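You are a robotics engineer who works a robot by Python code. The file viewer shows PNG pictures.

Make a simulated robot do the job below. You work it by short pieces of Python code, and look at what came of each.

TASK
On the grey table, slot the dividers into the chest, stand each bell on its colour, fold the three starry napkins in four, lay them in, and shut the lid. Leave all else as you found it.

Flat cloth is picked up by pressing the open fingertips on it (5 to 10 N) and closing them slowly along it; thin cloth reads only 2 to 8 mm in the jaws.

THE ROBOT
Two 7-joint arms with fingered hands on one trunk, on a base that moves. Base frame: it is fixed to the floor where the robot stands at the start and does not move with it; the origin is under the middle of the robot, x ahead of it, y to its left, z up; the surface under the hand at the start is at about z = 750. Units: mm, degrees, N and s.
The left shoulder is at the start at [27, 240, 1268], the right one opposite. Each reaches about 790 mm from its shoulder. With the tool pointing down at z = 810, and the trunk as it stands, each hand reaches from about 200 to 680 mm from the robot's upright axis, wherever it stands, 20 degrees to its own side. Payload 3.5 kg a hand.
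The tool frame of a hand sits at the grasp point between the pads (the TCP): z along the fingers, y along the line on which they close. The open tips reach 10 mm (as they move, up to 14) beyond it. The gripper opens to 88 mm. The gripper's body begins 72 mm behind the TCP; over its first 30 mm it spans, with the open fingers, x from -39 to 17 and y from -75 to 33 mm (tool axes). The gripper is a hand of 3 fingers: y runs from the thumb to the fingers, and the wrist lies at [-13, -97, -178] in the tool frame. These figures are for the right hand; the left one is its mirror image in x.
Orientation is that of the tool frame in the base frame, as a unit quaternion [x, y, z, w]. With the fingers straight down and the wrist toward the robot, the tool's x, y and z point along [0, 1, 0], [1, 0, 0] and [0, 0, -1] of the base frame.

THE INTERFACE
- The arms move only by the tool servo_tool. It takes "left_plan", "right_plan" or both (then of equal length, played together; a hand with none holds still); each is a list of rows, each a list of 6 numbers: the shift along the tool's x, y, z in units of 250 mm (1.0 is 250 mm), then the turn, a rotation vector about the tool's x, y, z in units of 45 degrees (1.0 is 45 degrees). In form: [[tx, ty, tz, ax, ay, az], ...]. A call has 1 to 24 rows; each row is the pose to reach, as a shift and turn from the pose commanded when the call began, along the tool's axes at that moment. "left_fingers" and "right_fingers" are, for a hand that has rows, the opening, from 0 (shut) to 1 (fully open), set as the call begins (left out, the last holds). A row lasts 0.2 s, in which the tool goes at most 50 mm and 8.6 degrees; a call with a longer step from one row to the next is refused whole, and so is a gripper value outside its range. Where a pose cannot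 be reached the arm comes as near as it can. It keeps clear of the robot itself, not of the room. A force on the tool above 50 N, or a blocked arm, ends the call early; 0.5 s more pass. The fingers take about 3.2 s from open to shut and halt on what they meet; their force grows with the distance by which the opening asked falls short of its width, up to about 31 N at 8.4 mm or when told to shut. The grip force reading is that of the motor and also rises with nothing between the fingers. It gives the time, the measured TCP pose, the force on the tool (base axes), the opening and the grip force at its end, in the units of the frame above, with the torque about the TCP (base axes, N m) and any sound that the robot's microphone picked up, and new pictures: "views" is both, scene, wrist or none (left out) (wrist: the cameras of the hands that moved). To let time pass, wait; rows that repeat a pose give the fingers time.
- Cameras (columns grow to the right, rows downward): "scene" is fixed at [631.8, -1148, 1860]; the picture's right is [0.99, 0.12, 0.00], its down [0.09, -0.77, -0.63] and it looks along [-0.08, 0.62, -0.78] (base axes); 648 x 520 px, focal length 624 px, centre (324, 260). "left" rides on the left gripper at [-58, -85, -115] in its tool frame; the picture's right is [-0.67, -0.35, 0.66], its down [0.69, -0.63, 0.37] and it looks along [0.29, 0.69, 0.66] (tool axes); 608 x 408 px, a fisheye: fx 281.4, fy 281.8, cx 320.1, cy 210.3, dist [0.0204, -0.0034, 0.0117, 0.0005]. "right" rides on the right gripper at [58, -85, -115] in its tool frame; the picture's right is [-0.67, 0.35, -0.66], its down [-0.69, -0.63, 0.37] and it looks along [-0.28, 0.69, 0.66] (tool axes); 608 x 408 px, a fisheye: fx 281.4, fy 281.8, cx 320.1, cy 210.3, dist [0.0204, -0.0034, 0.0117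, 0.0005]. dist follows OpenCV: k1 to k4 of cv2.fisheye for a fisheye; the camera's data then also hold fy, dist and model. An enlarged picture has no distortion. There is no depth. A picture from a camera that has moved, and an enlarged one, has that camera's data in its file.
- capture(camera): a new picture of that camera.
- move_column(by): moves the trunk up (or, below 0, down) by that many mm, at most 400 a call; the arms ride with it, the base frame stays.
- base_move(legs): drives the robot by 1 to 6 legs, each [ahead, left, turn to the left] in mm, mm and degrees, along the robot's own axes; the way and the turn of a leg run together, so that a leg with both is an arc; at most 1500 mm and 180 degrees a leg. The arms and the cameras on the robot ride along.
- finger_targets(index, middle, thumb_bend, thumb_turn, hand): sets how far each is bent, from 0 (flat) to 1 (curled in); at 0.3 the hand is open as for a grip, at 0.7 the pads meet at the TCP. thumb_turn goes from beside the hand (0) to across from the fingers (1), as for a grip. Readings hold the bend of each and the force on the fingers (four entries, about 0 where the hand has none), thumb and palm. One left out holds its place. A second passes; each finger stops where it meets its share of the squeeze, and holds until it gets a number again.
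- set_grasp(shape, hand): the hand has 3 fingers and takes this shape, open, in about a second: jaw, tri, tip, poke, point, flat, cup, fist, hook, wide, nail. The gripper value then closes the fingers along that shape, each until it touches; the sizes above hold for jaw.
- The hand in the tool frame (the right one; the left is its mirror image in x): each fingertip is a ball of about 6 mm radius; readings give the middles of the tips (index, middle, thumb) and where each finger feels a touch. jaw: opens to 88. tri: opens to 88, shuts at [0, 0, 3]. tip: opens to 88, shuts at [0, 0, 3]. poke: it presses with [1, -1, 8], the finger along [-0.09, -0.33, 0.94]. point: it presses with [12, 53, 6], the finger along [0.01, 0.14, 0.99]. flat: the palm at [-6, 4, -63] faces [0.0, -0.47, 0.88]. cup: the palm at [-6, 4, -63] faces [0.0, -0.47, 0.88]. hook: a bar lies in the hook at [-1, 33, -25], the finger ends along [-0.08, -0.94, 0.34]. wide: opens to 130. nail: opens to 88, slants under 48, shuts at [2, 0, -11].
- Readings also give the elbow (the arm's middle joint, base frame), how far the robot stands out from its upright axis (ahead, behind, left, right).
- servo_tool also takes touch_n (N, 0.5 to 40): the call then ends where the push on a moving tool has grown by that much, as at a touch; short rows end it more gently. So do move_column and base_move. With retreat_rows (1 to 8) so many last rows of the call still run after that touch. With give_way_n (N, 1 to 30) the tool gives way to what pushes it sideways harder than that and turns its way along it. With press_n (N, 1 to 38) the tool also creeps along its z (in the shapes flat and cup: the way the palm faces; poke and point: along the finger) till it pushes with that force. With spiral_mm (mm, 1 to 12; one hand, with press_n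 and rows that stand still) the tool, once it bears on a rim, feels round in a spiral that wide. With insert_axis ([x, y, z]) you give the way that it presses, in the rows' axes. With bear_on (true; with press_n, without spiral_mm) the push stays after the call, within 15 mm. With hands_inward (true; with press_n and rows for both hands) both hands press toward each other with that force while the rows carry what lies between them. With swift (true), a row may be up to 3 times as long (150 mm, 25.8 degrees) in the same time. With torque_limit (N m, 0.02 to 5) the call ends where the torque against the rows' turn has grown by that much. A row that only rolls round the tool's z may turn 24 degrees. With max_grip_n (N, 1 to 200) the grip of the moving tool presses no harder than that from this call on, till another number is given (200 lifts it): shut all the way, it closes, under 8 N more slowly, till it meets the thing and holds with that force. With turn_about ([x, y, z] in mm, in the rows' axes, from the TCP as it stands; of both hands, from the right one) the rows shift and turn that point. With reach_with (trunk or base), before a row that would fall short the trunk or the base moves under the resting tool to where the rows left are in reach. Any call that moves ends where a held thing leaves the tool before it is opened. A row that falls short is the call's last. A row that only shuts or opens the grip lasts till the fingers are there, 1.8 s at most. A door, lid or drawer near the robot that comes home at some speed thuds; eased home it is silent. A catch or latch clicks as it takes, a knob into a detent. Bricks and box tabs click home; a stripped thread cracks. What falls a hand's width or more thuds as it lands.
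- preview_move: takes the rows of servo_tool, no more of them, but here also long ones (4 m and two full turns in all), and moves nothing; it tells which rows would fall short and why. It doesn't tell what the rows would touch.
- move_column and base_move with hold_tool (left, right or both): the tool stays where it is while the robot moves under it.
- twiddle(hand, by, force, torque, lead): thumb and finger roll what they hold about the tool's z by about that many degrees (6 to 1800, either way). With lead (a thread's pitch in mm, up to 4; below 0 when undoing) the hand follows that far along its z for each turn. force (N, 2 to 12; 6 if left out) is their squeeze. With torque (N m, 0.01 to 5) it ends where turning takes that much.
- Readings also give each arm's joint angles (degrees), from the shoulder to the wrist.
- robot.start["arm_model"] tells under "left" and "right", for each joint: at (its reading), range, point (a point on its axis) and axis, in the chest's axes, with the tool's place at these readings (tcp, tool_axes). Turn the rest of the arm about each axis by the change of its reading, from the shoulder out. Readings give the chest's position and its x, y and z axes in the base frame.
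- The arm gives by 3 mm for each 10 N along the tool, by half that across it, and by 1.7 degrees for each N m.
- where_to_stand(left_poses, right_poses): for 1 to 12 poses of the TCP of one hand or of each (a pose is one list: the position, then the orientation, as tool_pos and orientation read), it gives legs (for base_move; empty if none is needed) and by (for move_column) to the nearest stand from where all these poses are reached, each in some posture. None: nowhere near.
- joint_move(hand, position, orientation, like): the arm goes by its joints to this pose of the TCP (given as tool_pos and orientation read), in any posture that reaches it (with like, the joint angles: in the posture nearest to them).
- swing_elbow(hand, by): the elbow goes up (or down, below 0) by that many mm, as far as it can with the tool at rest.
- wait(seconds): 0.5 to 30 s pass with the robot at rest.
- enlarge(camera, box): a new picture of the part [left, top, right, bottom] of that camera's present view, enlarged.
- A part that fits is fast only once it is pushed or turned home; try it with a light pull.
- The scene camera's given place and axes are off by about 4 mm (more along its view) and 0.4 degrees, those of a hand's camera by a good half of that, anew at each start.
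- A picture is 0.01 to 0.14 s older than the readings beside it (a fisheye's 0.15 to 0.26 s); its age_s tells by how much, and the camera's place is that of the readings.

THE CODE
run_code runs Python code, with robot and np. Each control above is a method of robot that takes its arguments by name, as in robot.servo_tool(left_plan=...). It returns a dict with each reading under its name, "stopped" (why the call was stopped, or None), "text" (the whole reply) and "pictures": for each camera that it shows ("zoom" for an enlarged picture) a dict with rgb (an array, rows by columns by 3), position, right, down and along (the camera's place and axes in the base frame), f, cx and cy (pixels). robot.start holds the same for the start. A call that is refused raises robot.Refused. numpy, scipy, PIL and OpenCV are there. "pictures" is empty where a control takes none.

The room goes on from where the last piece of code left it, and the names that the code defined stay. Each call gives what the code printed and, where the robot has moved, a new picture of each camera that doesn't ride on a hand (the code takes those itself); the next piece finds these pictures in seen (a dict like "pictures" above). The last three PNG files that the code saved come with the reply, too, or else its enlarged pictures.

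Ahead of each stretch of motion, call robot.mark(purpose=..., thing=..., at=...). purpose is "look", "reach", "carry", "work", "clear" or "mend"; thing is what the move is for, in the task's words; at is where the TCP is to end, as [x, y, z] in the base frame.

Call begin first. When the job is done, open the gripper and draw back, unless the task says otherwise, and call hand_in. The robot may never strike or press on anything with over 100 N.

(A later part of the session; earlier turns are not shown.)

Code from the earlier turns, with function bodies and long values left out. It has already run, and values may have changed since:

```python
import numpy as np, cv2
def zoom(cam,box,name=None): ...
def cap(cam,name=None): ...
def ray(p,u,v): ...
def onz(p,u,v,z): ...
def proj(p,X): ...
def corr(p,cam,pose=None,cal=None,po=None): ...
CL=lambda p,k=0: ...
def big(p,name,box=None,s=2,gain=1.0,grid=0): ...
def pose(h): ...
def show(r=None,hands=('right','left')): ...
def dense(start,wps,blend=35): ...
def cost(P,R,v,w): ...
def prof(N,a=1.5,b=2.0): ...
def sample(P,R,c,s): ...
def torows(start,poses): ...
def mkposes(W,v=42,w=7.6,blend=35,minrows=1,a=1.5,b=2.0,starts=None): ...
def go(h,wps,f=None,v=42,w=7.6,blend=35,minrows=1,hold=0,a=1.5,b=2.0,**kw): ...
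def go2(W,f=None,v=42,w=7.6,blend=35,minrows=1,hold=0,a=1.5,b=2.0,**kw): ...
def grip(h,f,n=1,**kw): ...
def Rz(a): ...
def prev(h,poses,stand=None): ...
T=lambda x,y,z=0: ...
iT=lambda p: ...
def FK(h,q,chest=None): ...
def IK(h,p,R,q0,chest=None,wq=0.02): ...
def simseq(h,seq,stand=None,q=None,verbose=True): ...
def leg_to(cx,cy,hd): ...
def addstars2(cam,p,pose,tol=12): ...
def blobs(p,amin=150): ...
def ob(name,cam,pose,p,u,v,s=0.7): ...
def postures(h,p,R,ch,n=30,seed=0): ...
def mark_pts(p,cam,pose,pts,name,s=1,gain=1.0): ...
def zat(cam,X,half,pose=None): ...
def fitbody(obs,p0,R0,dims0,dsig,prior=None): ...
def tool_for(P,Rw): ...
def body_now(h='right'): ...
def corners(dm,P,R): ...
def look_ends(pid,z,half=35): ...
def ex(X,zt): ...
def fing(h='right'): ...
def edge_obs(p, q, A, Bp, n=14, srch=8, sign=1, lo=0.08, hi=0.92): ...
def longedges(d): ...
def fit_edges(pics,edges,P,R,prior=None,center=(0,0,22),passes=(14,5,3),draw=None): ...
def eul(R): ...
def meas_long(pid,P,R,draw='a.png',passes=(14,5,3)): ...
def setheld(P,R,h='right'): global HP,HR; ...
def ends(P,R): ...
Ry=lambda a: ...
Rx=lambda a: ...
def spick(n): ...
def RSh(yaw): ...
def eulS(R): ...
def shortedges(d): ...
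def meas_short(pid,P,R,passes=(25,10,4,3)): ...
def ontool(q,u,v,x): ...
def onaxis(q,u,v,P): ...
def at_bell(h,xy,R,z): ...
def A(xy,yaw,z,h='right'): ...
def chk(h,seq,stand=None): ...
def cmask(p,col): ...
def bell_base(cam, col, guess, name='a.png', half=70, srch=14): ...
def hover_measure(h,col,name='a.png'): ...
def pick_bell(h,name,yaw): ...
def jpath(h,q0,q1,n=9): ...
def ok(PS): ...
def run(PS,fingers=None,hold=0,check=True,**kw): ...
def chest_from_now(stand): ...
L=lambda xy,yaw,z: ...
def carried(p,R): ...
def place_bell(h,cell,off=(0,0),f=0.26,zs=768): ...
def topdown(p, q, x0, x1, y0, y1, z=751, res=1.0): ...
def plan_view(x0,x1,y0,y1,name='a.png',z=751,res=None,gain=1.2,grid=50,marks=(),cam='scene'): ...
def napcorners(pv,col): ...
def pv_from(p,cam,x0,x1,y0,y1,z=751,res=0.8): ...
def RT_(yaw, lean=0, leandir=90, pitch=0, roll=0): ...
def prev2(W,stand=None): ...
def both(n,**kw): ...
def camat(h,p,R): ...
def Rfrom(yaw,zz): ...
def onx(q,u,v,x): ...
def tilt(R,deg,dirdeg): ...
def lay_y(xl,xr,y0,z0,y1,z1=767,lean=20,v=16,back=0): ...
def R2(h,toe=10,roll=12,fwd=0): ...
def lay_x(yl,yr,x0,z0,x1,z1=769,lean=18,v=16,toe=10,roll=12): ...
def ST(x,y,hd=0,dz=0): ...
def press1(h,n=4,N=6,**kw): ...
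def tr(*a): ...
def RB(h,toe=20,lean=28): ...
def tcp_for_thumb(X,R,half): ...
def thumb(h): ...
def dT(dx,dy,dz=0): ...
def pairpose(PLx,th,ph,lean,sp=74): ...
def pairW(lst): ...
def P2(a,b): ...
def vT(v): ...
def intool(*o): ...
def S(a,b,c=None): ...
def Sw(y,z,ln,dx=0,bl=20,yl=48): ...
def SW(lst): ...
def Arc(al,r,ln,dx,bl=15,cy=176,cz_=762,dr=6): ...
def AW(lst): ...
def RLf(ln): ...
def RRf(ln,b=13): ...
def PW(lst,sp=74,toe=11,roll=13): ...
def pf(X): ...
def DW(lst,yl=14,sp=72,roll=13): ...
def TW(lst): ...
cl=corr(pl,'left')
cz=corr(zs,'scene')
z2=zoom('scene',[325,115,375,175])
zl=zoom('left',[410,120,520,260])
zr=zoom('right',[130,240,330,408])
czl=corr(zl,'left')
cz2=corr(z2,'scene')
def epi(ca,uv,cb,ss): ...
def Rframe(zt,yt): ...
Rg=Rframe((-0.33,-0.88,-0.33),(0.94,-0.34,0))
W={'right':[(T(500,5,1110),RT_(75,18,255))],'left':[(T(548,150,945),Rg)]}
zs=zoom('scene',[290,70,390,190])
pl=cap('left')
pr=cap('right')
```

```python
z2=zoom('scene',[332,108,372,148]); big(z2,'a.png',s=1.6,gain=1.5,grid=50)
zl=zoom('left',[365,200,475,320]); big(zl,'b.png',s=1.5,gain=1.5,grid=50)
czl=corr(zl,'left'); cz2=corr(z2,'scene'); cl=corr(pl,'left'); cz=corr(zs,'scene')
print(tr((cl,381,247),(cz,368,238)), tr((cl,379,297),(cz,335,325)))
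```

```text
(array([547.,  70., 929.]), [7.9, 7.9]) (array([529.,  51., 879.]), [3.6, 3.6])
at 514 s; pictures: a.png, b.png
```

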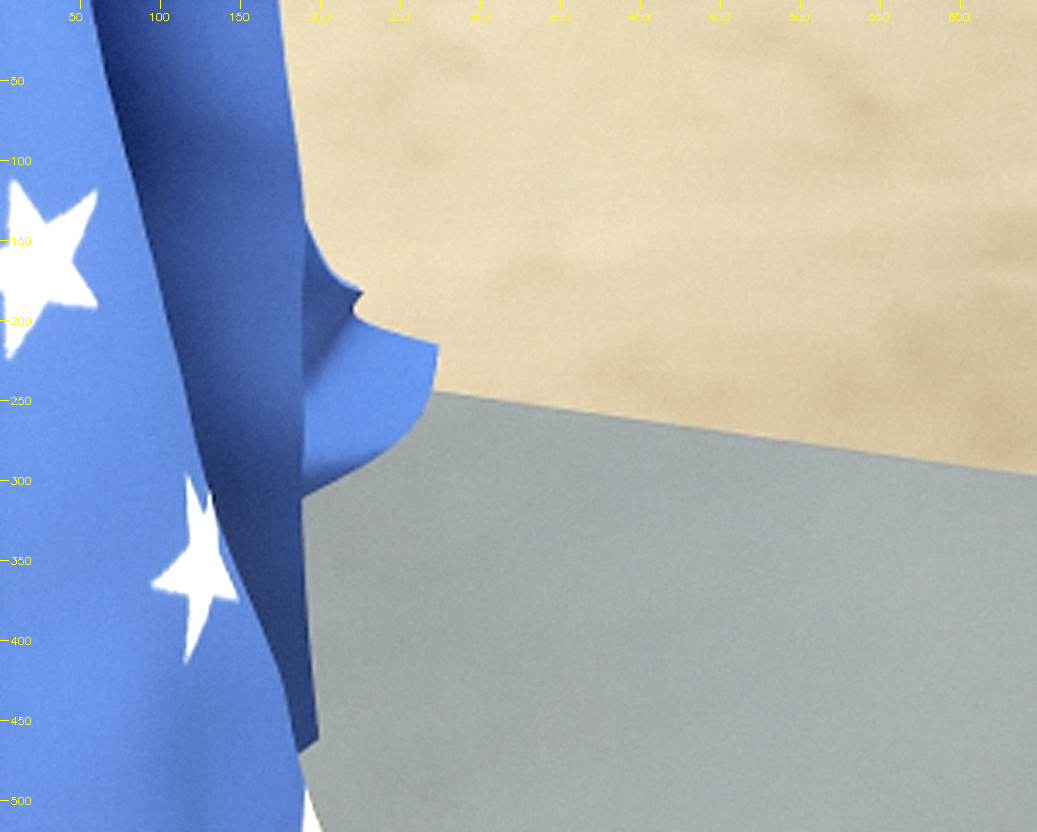

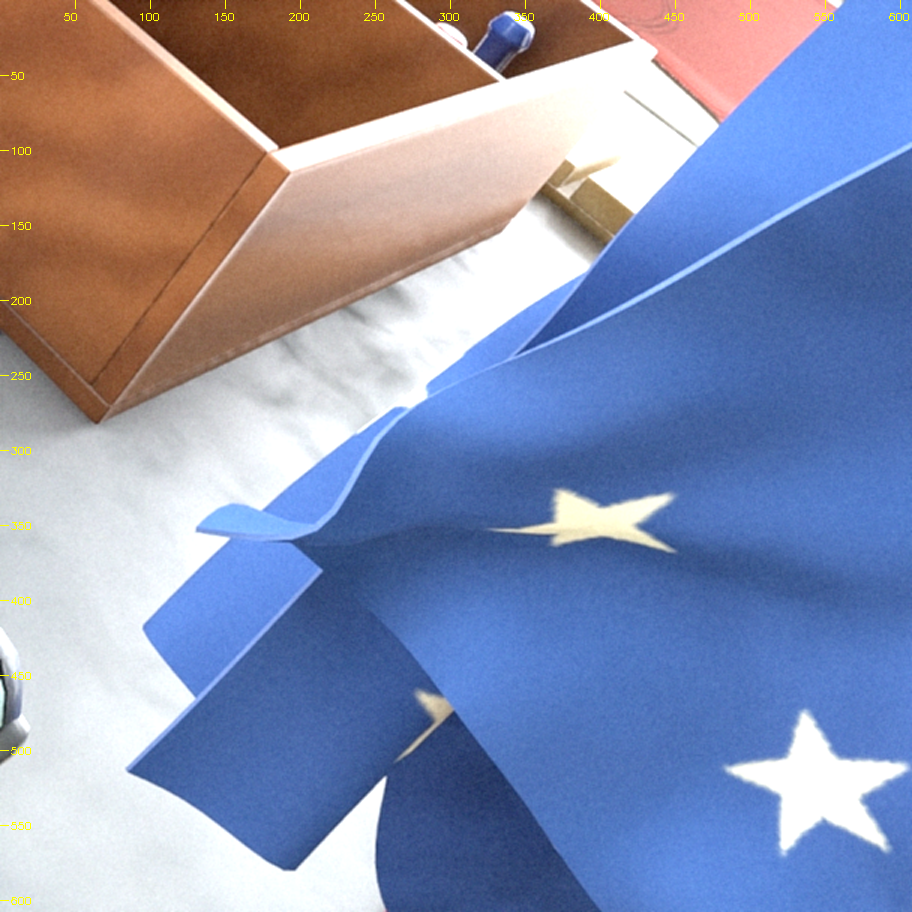

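```python
z2=zoom('scene',[332,108,372,148]); zl=zoom('left',[365,200,475,320])
big(z2,'a.png',s=1.2,gain=1.5,grid=50); big(zl,'b.png',s=1.3,gain=1.5,grid=50)
czl=corr(zl,'left'); cz2=corr(z2,'scene')
print('tip',tr((czl,131,353),(cz2,274,215)),'side',tr((czl,213,350),(cz2,222,195)),tr((czl,258,285),(cz2,226,182)),'end',tr((czl,160,336),(cz2,260,266)))
```

```text
tip (array([532.,  78., 920.]), [0.5, 0.5]) side (array([524.,  72., 928.]), [0.5, 0.5]) (array([526.,  63., 938.]), [0.4, 0.4]) end (array([532.,  65., 919.]), [0.4, 0.4])
at 514 s; pictures: a.png, b.png
```

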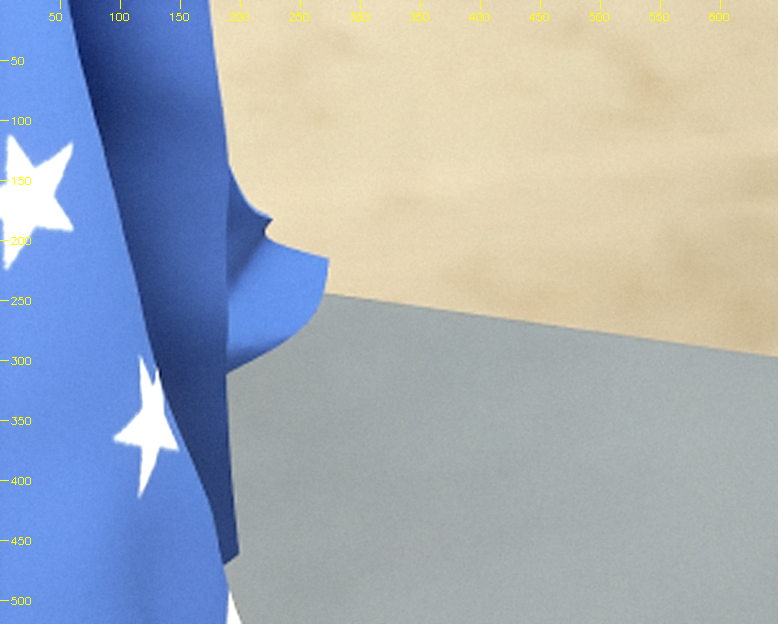

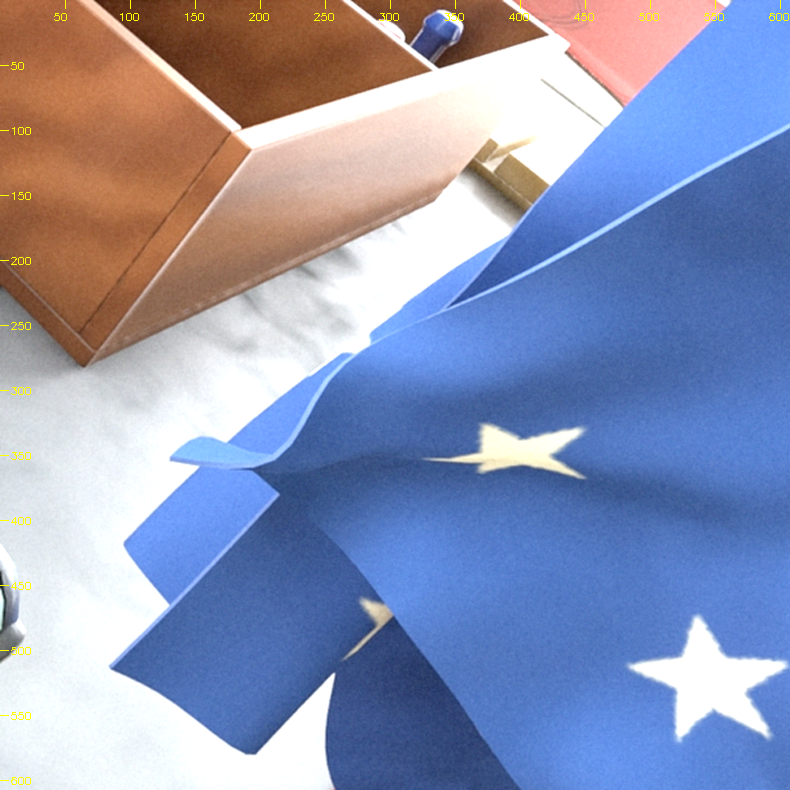

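```python
print(epi(czl,(213,380),cz2,np.arange(190,260,10)))
Rg=Rframe((-0.55,-0.80,-0.2),(0.80,-0.54,-0.15))
Pg=T(520.5,60,927)-Rg@np.array([2,0,3.])
W=[(Pg-Rg[:,2]*42,Rg,15),(Pg,Rg)]
print(prev2({'left':[w[:2] for w in W]}))
robot.mark(purpose='reach',thing='blue napkin',at=[float(x) for x in Pg])
go('left',W,f=0.28,v=18,hold=3)
z2=zoom('scene',[328,105,373,150]); zl=zoom('left',[270,190,420,340])
big(z2,'a.png',s=1.4,gain=1.5,grid=50); big(zl,'b.png',s=1.4,gain=1.5,grid=50)
show(hands=('left',))
```

```text
[(array([517.,  99., 940.]), array([215.,  44.])), (array([518.,  90., 935.]), array([210.,  97.])), (array([519.,  82., 930.]), array([205., 150.])), (array([520.,  73., 925.]), array([200., 202.])), (array([521.,  64., 920.]), array([195., 255.])), (array([522.,  56., 915.]), array([189., 308.])), (array([523.,  47., 910.]), array([184., 361.]))]
every row is in reach
t 515.9 stopped: None base [44.9, 5.2, -5.5] chest [67.4, 3.7, 1134.4]
left [525.    8.9 930. ] yaw -38.5 z [-0.633 -0.748 -0.198] F [-1.2, 4.5, -5.4] M [-0.36, 0.4, 0.24] w 25.2 gf 0.1 elbow [395.0, 401.0, 1101.0] q [75.5, 59.7, -88.3, 92.7, -4.7, 41.5, 142.9]
at 516 s; pictures: scene, a.png, b.png
```

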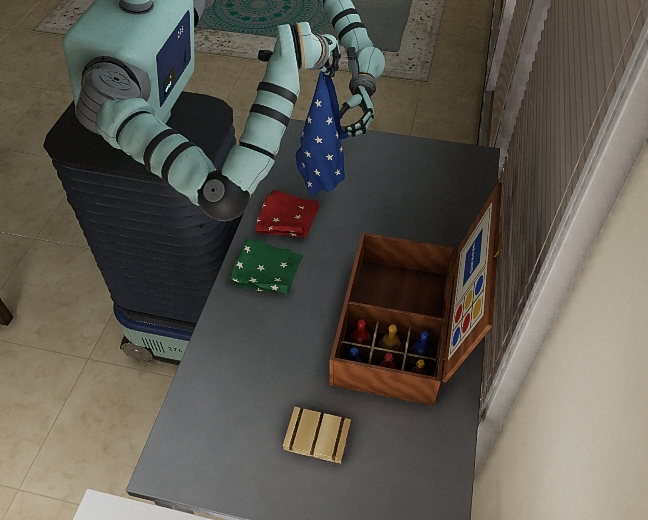

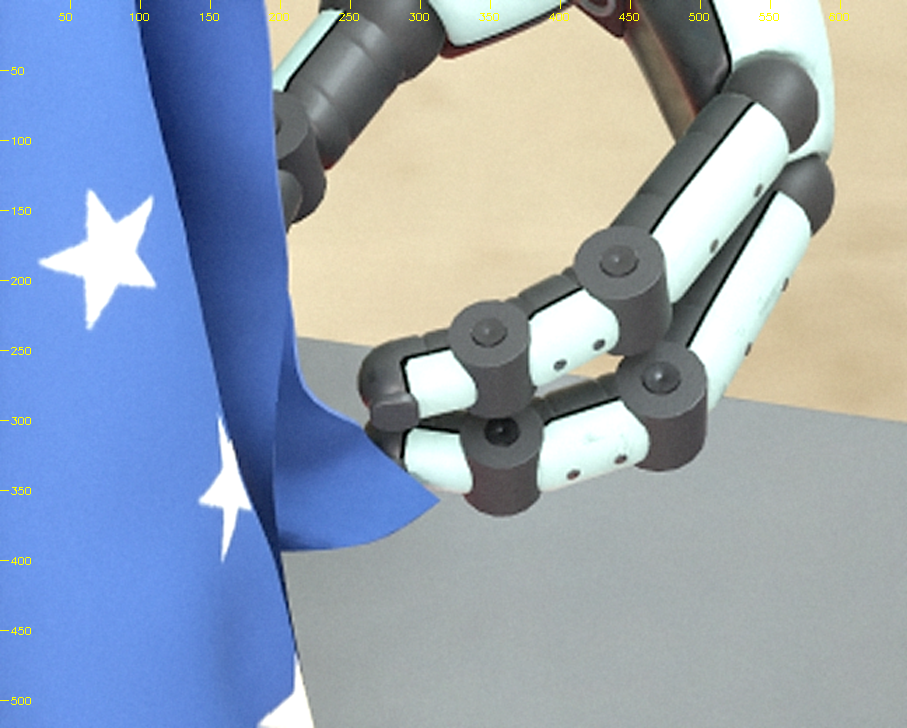

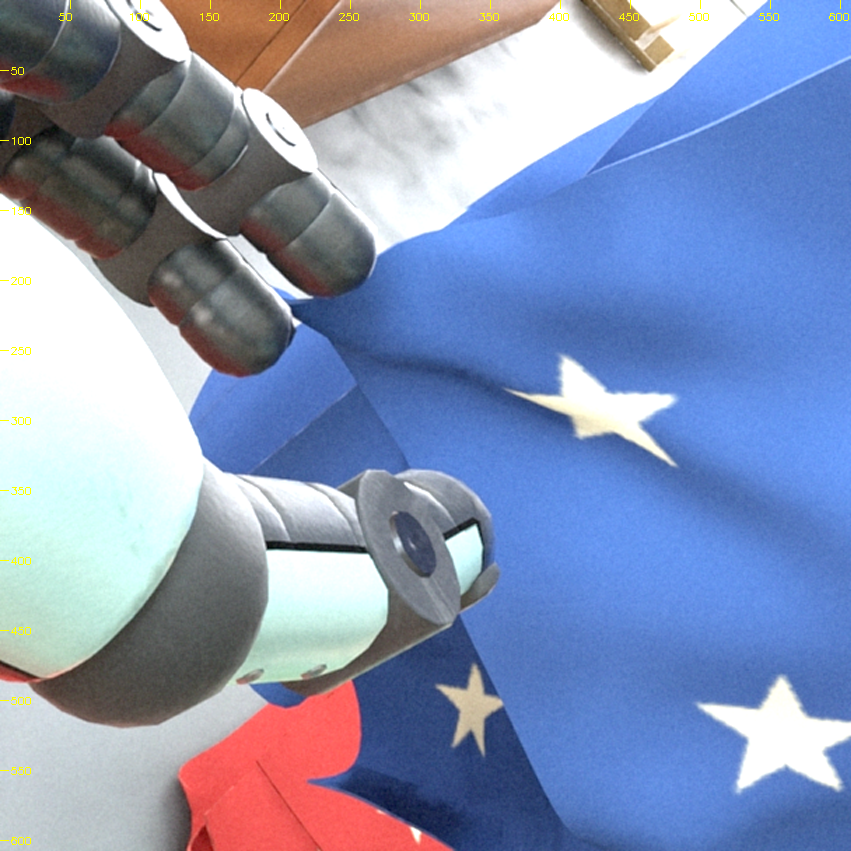

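```python
show()
cs=cap('scene'); cl=cap('left'); cr=cap('right')
z1=zoom('scene',[318,70,408,160])
z2=zoom('left',[230,150,460,380])
big(z1,'a.png'); big(z2,'b.png'); big(cl,'c.png',s=2)
```

```text
t 515.9 stopped: None base [44.9, 5.2, -5.5] chest [67.4, 3.7, 1134.4]
right [ 498.   -45.7 1110.1] yaw 68.9 z [ 0.107  0.284 -0.953] F [-0.6, 0.4, -1.1] M [0.18, -0.05, -0.13] w 0.0 gf 13.6 elbow [351.0, -396.0, 1083.0] q [73.7, 43.8, -28.6, 112.7, 111.7, -85.1, 26.6]
left [525.    8.9 930. ] yaw -38.5 z [-0.633 -0.748 -0.198] F [-1.2, 4.5, -5.4] M [-0.36, 0.4, 0.24] w 25.2 gf 0.1 elbow [395.0, 401.0, 1101.0] q [75.5, 59.7, -88.3, 92.7, -4.7, 41.5, 142.9]
at 518 s; pictures: a.png, b.png, c.png
```

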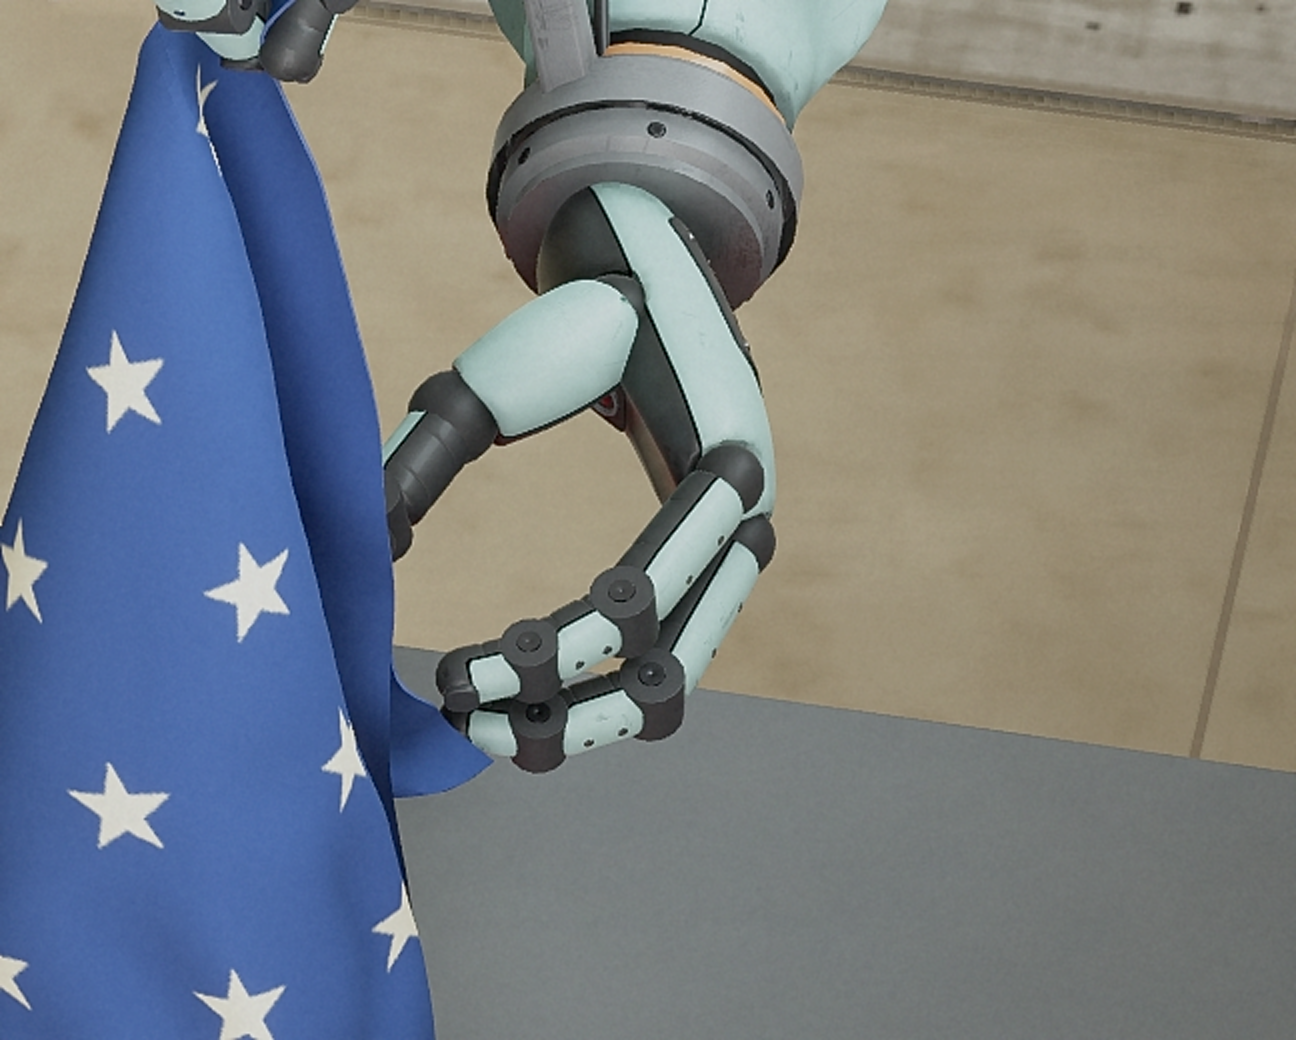

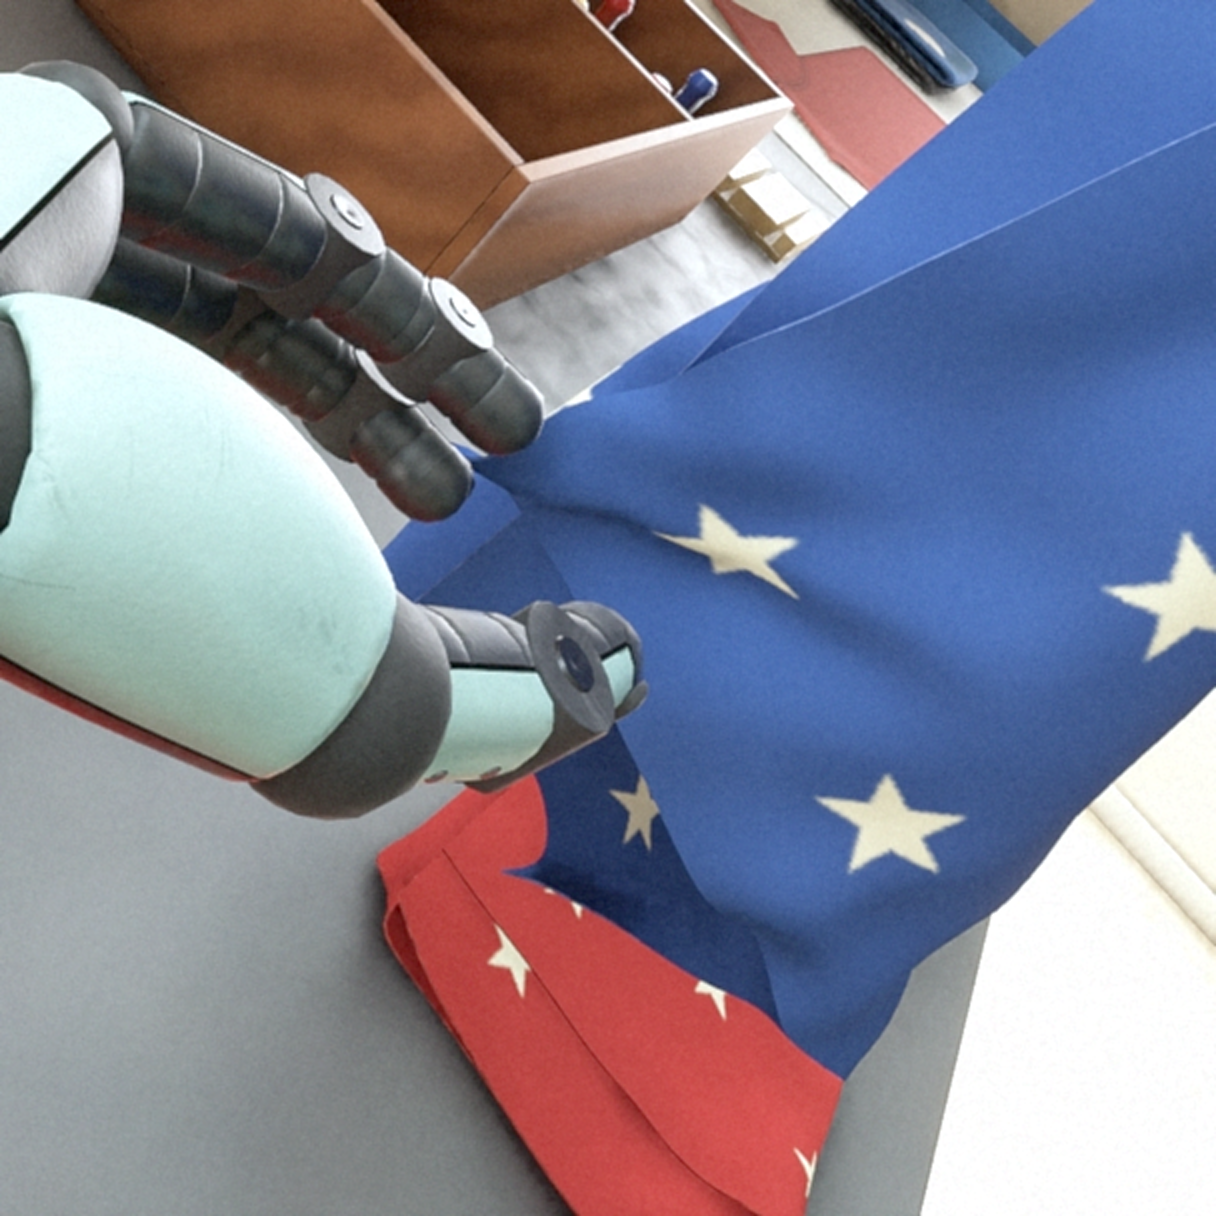

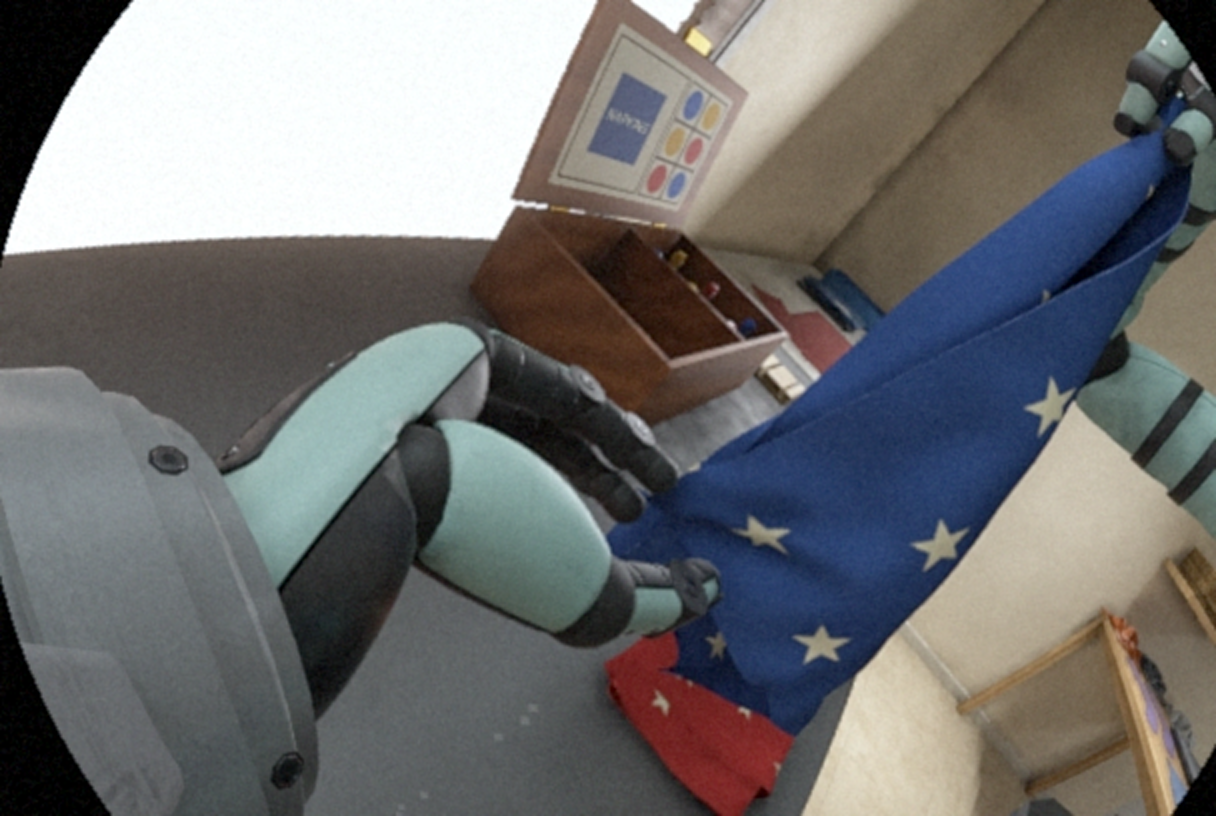

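```python
import inspect
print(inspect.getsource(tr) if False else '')
print(z1['rgb'].shape, z2['rgb'].shape)
s1=1296/z1['rgb'].shape[1]; s2=1216/z2['rgb'].shape[1]
print('tip',tr((z1,493/s1,762/s1),(z2,457/s2,447/s2)))
print('index tip',tr((z1,462/s1,675/s1),(z2,505/s2,418/s2)))
print('middle tip',tr((z1,468/s1,728/s1),(z2,435/s2,482/s2)))
print('side edge',tr((z1,393/s1,680/s1),(z2,620/s2,392/s2)))
fing('left')
p,R=pose('left'); print(iT(p))
big(cr,'c.png',s=2)
```

```text
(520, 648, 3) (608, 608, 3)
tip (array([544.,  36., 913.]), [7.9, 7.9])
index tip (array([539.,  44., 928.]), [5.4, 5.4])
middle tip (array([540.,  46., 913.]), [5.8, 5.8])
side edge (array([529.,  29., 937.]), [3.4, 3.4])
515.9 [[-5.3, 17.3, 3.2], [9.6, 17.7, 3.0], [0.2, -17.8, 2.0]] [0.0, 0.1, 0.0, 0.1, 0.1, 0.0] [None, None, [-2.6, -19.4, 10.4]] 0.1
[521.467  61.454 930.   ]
at 518 s; pictures: c.png
```

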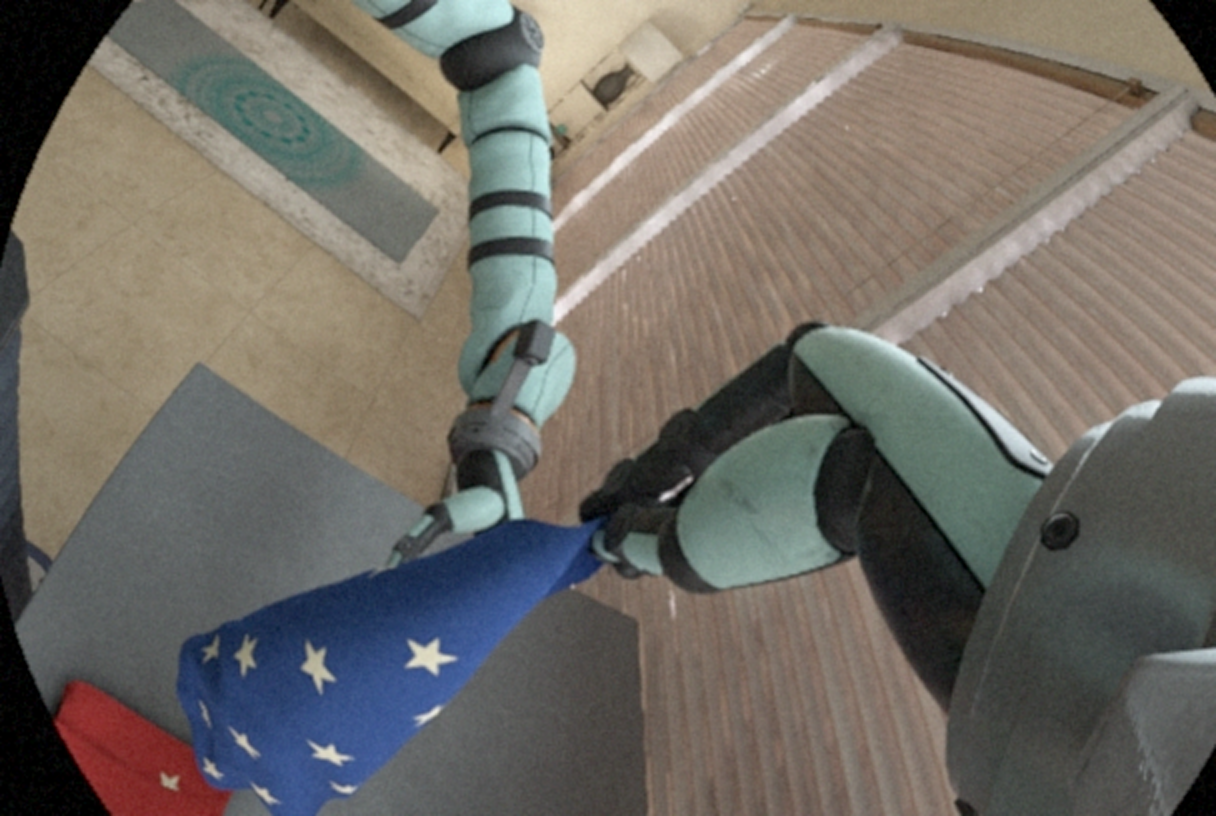

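```python
robot.mark(purpose='mend',thing='blue starry napkin',at=list(map(float,T(526,60,928))))
go('left',[(T(526,60,928),Rg)],f=0.7,v=10,hold=7)
show(); fing('left')
cs=cap('scene'); cl=cap('left')
z1=zoom('scene',[318,70,408,160])
z2=zoom('left',[230,150,460,380])
big(z1,'a.png'); big(z2,'b.png')
```

```text
t 519.7 stopped: None base [44.9, 5.2, -5.5] chest [67.5, 3.6, 1134.4]
right [ 498.1  -45.7 1110.1] yaw 68.9 z [ 0.107  0.284 -0.953] F [-0.5, 0.3, -1.1] M [0.2, -0.06, -0.12] w 0.0 gf 13.7 elbow [351.0, -396.0, 1083.0] q [73.7, 43.8, -28.6, 112.7, 111.7, -85.1, 26.6]
left [529.6   7.3 928.3] yaw -38.6 z [-0.634 -0.745 -0.209] F [-2.8, 4.0, -5.1] M [-0.36, 0.44, 0.38] w 61.2 gf 0.0 elbow [398.0, 397.0, 1102.0] q [76.1, 59.1, -88.8, 91.5, -5.2, 41.7, 143.2]
519.7 [[-5.8, 37.6, 3.3], [8.8, 36.3, 3.2], [-0.5, -37.7, 1.6]] [0.1, 0.0, 0.0, 0.1, 0.1, 0.0] [None, None, [-2.6, -19.4, 10.4]] 0.0
at 520 s; pictures: scene, a.png, b.png
```

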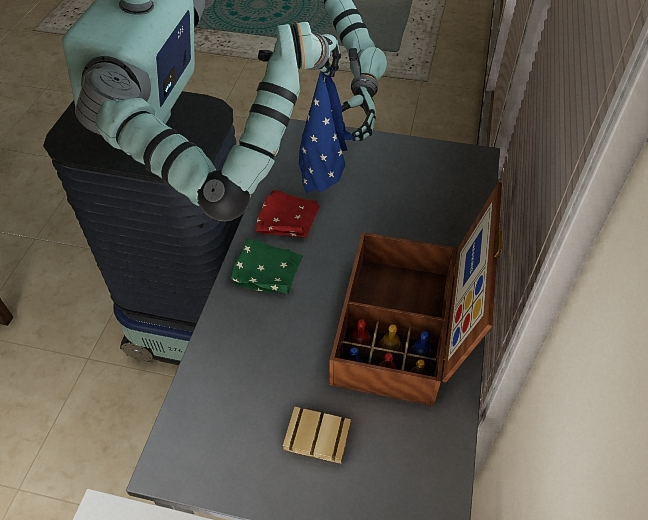

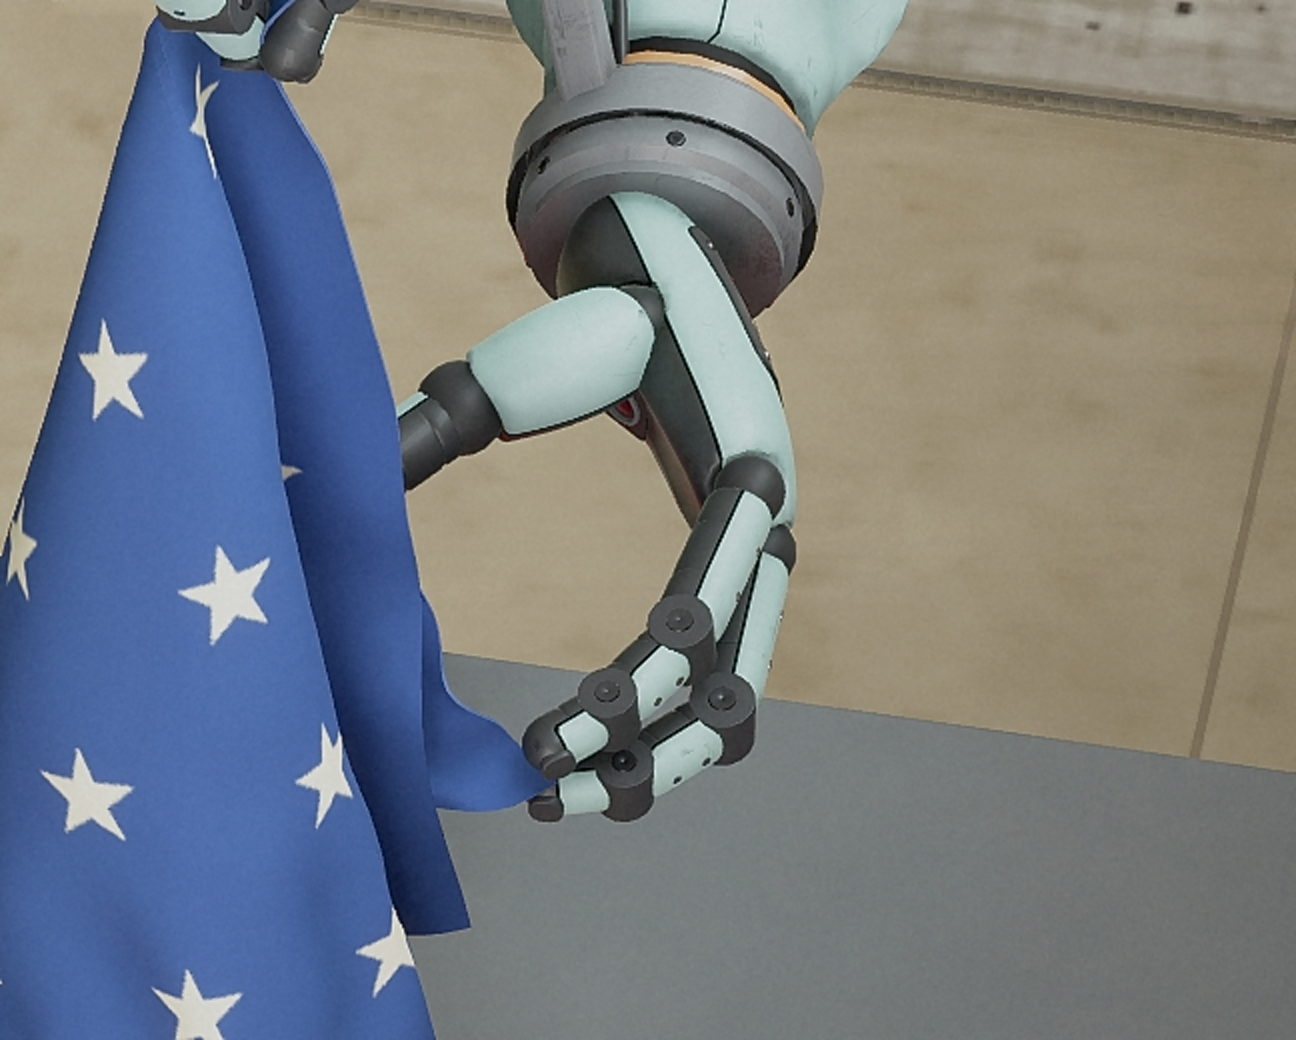

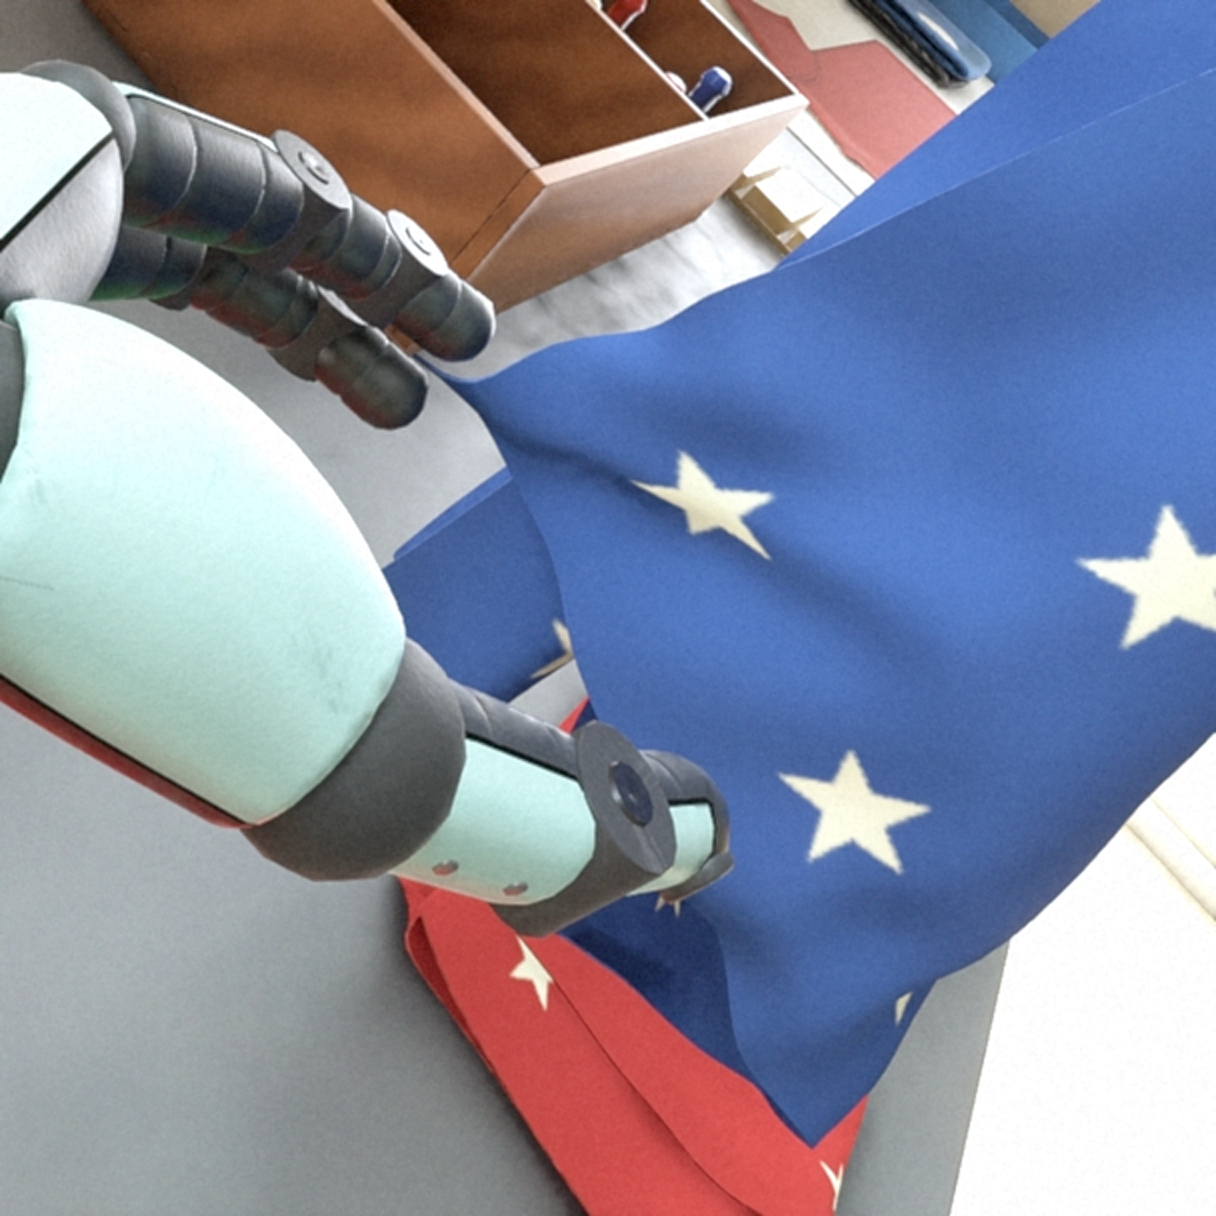

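```python
robot.mark(purpose='mend',thing='blue starry napkin',at=list(map(float,T(546,74,930))))
go('left',[(T(546,74,930),Rg)],v=10,hold=8)
show(); fing('left')
cs=cap('scene'); cl=cap('left')
z1=zoom('scene',[318,70,408,160])
z2=zoom('left',[230,150,460,380])
big(z1,'a.png'); big(z2,'b.png')
```

```text
t 522.5 stopped: None base [44.9, 5.2, -5.5] chest [67.5, 3.6, 1134.4]
right [ 498.1  -45.7 1110.1] yaw 68.9 z [ 0.107  0.284 -0.953] F [-0.6, 0.4, -1.0] M [0.16, -0.07, -0.13] w 0.0 gf 14.4 elbow [351.0, -396.0, 1083.0] q [73.7, 43.8, -28.6, 112.7, 111.7, -85.1, 26.6]
left [550.5  18.9 929.8] yaw -38.6 z [-0.635 -0.746 -0.202] F [-2.2, 2.7, -5.1] M [-0.53, 0.27, 0.22] w 61.2 gf 0.0 elbow [401.0, 392.0, 1103.0] q [77.0, 58.1, -89.4, 85.6, -6.7, 47.7, 142.8]
522.5 [[-5.8, 37.6, 3.3], [8.8, 36.3, 3.2], [-0.5, -37.7, 1.6]] [0.1, 0.0, 0.1, 0.0, 0.0, 0.1] [None, None, [-2.6, -19.4, 10.4]] 0.0
at 523 s; pictures: scene, a.png, b.png
```

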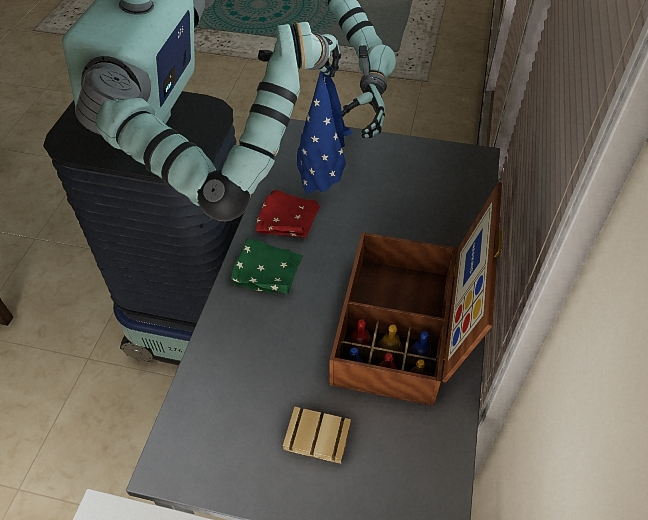

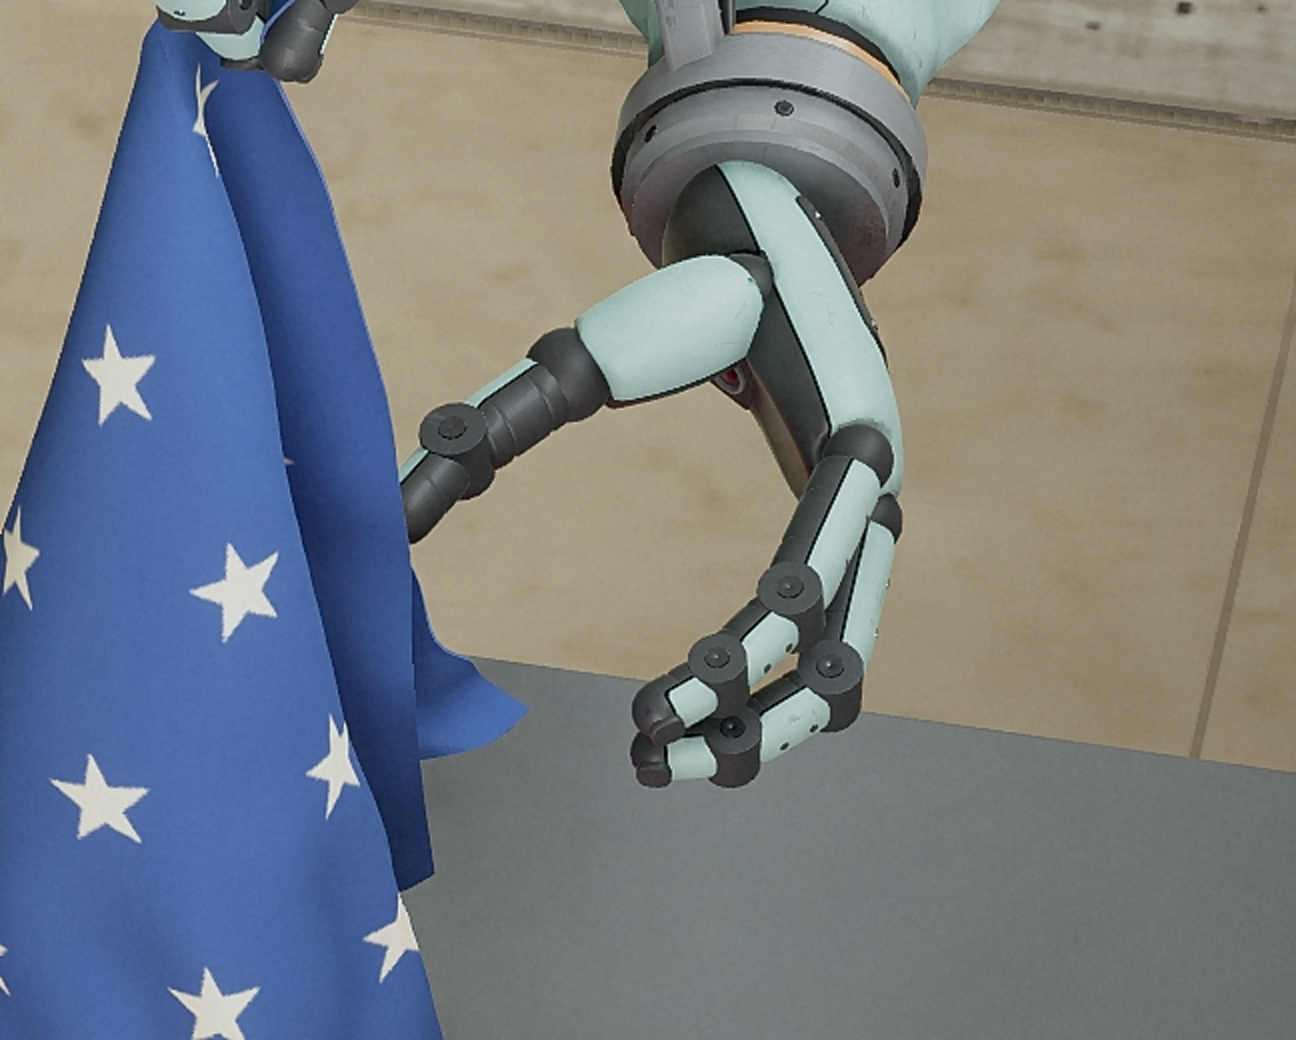

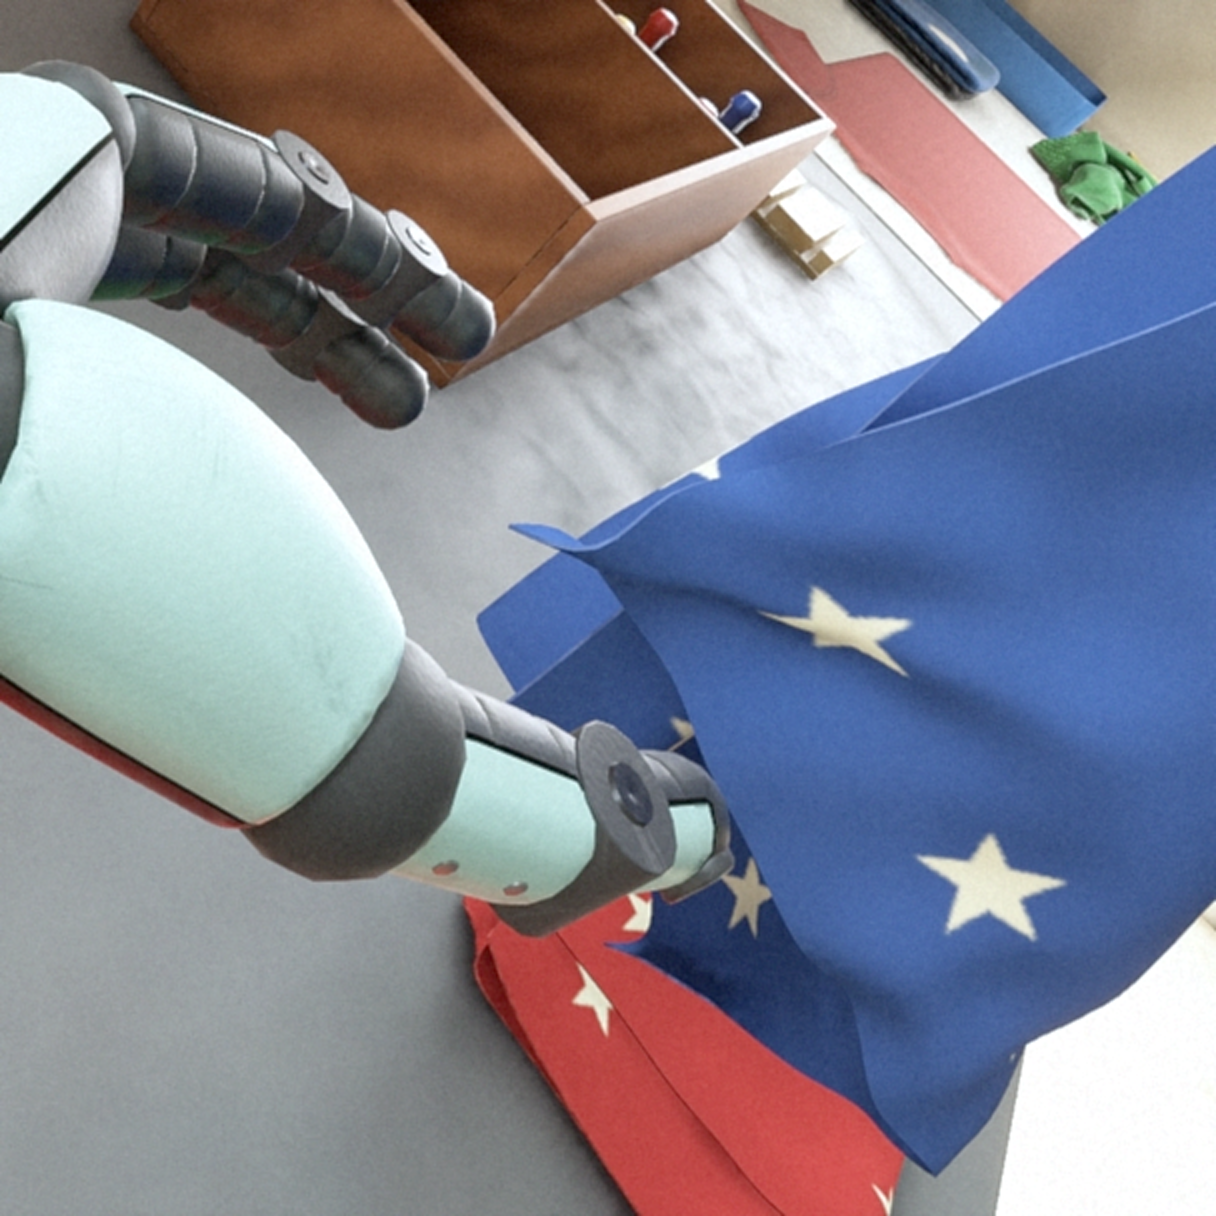

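```python
import time
time.sleep(2.0)
z1=zoom('scene',[318,70,408,160])
z2=zoom('left',[230,150,460,380])
big(z1,'a.png'); big(z2,'b.png')
```

```text
at 523 s; pictures: a.png, b.png
```

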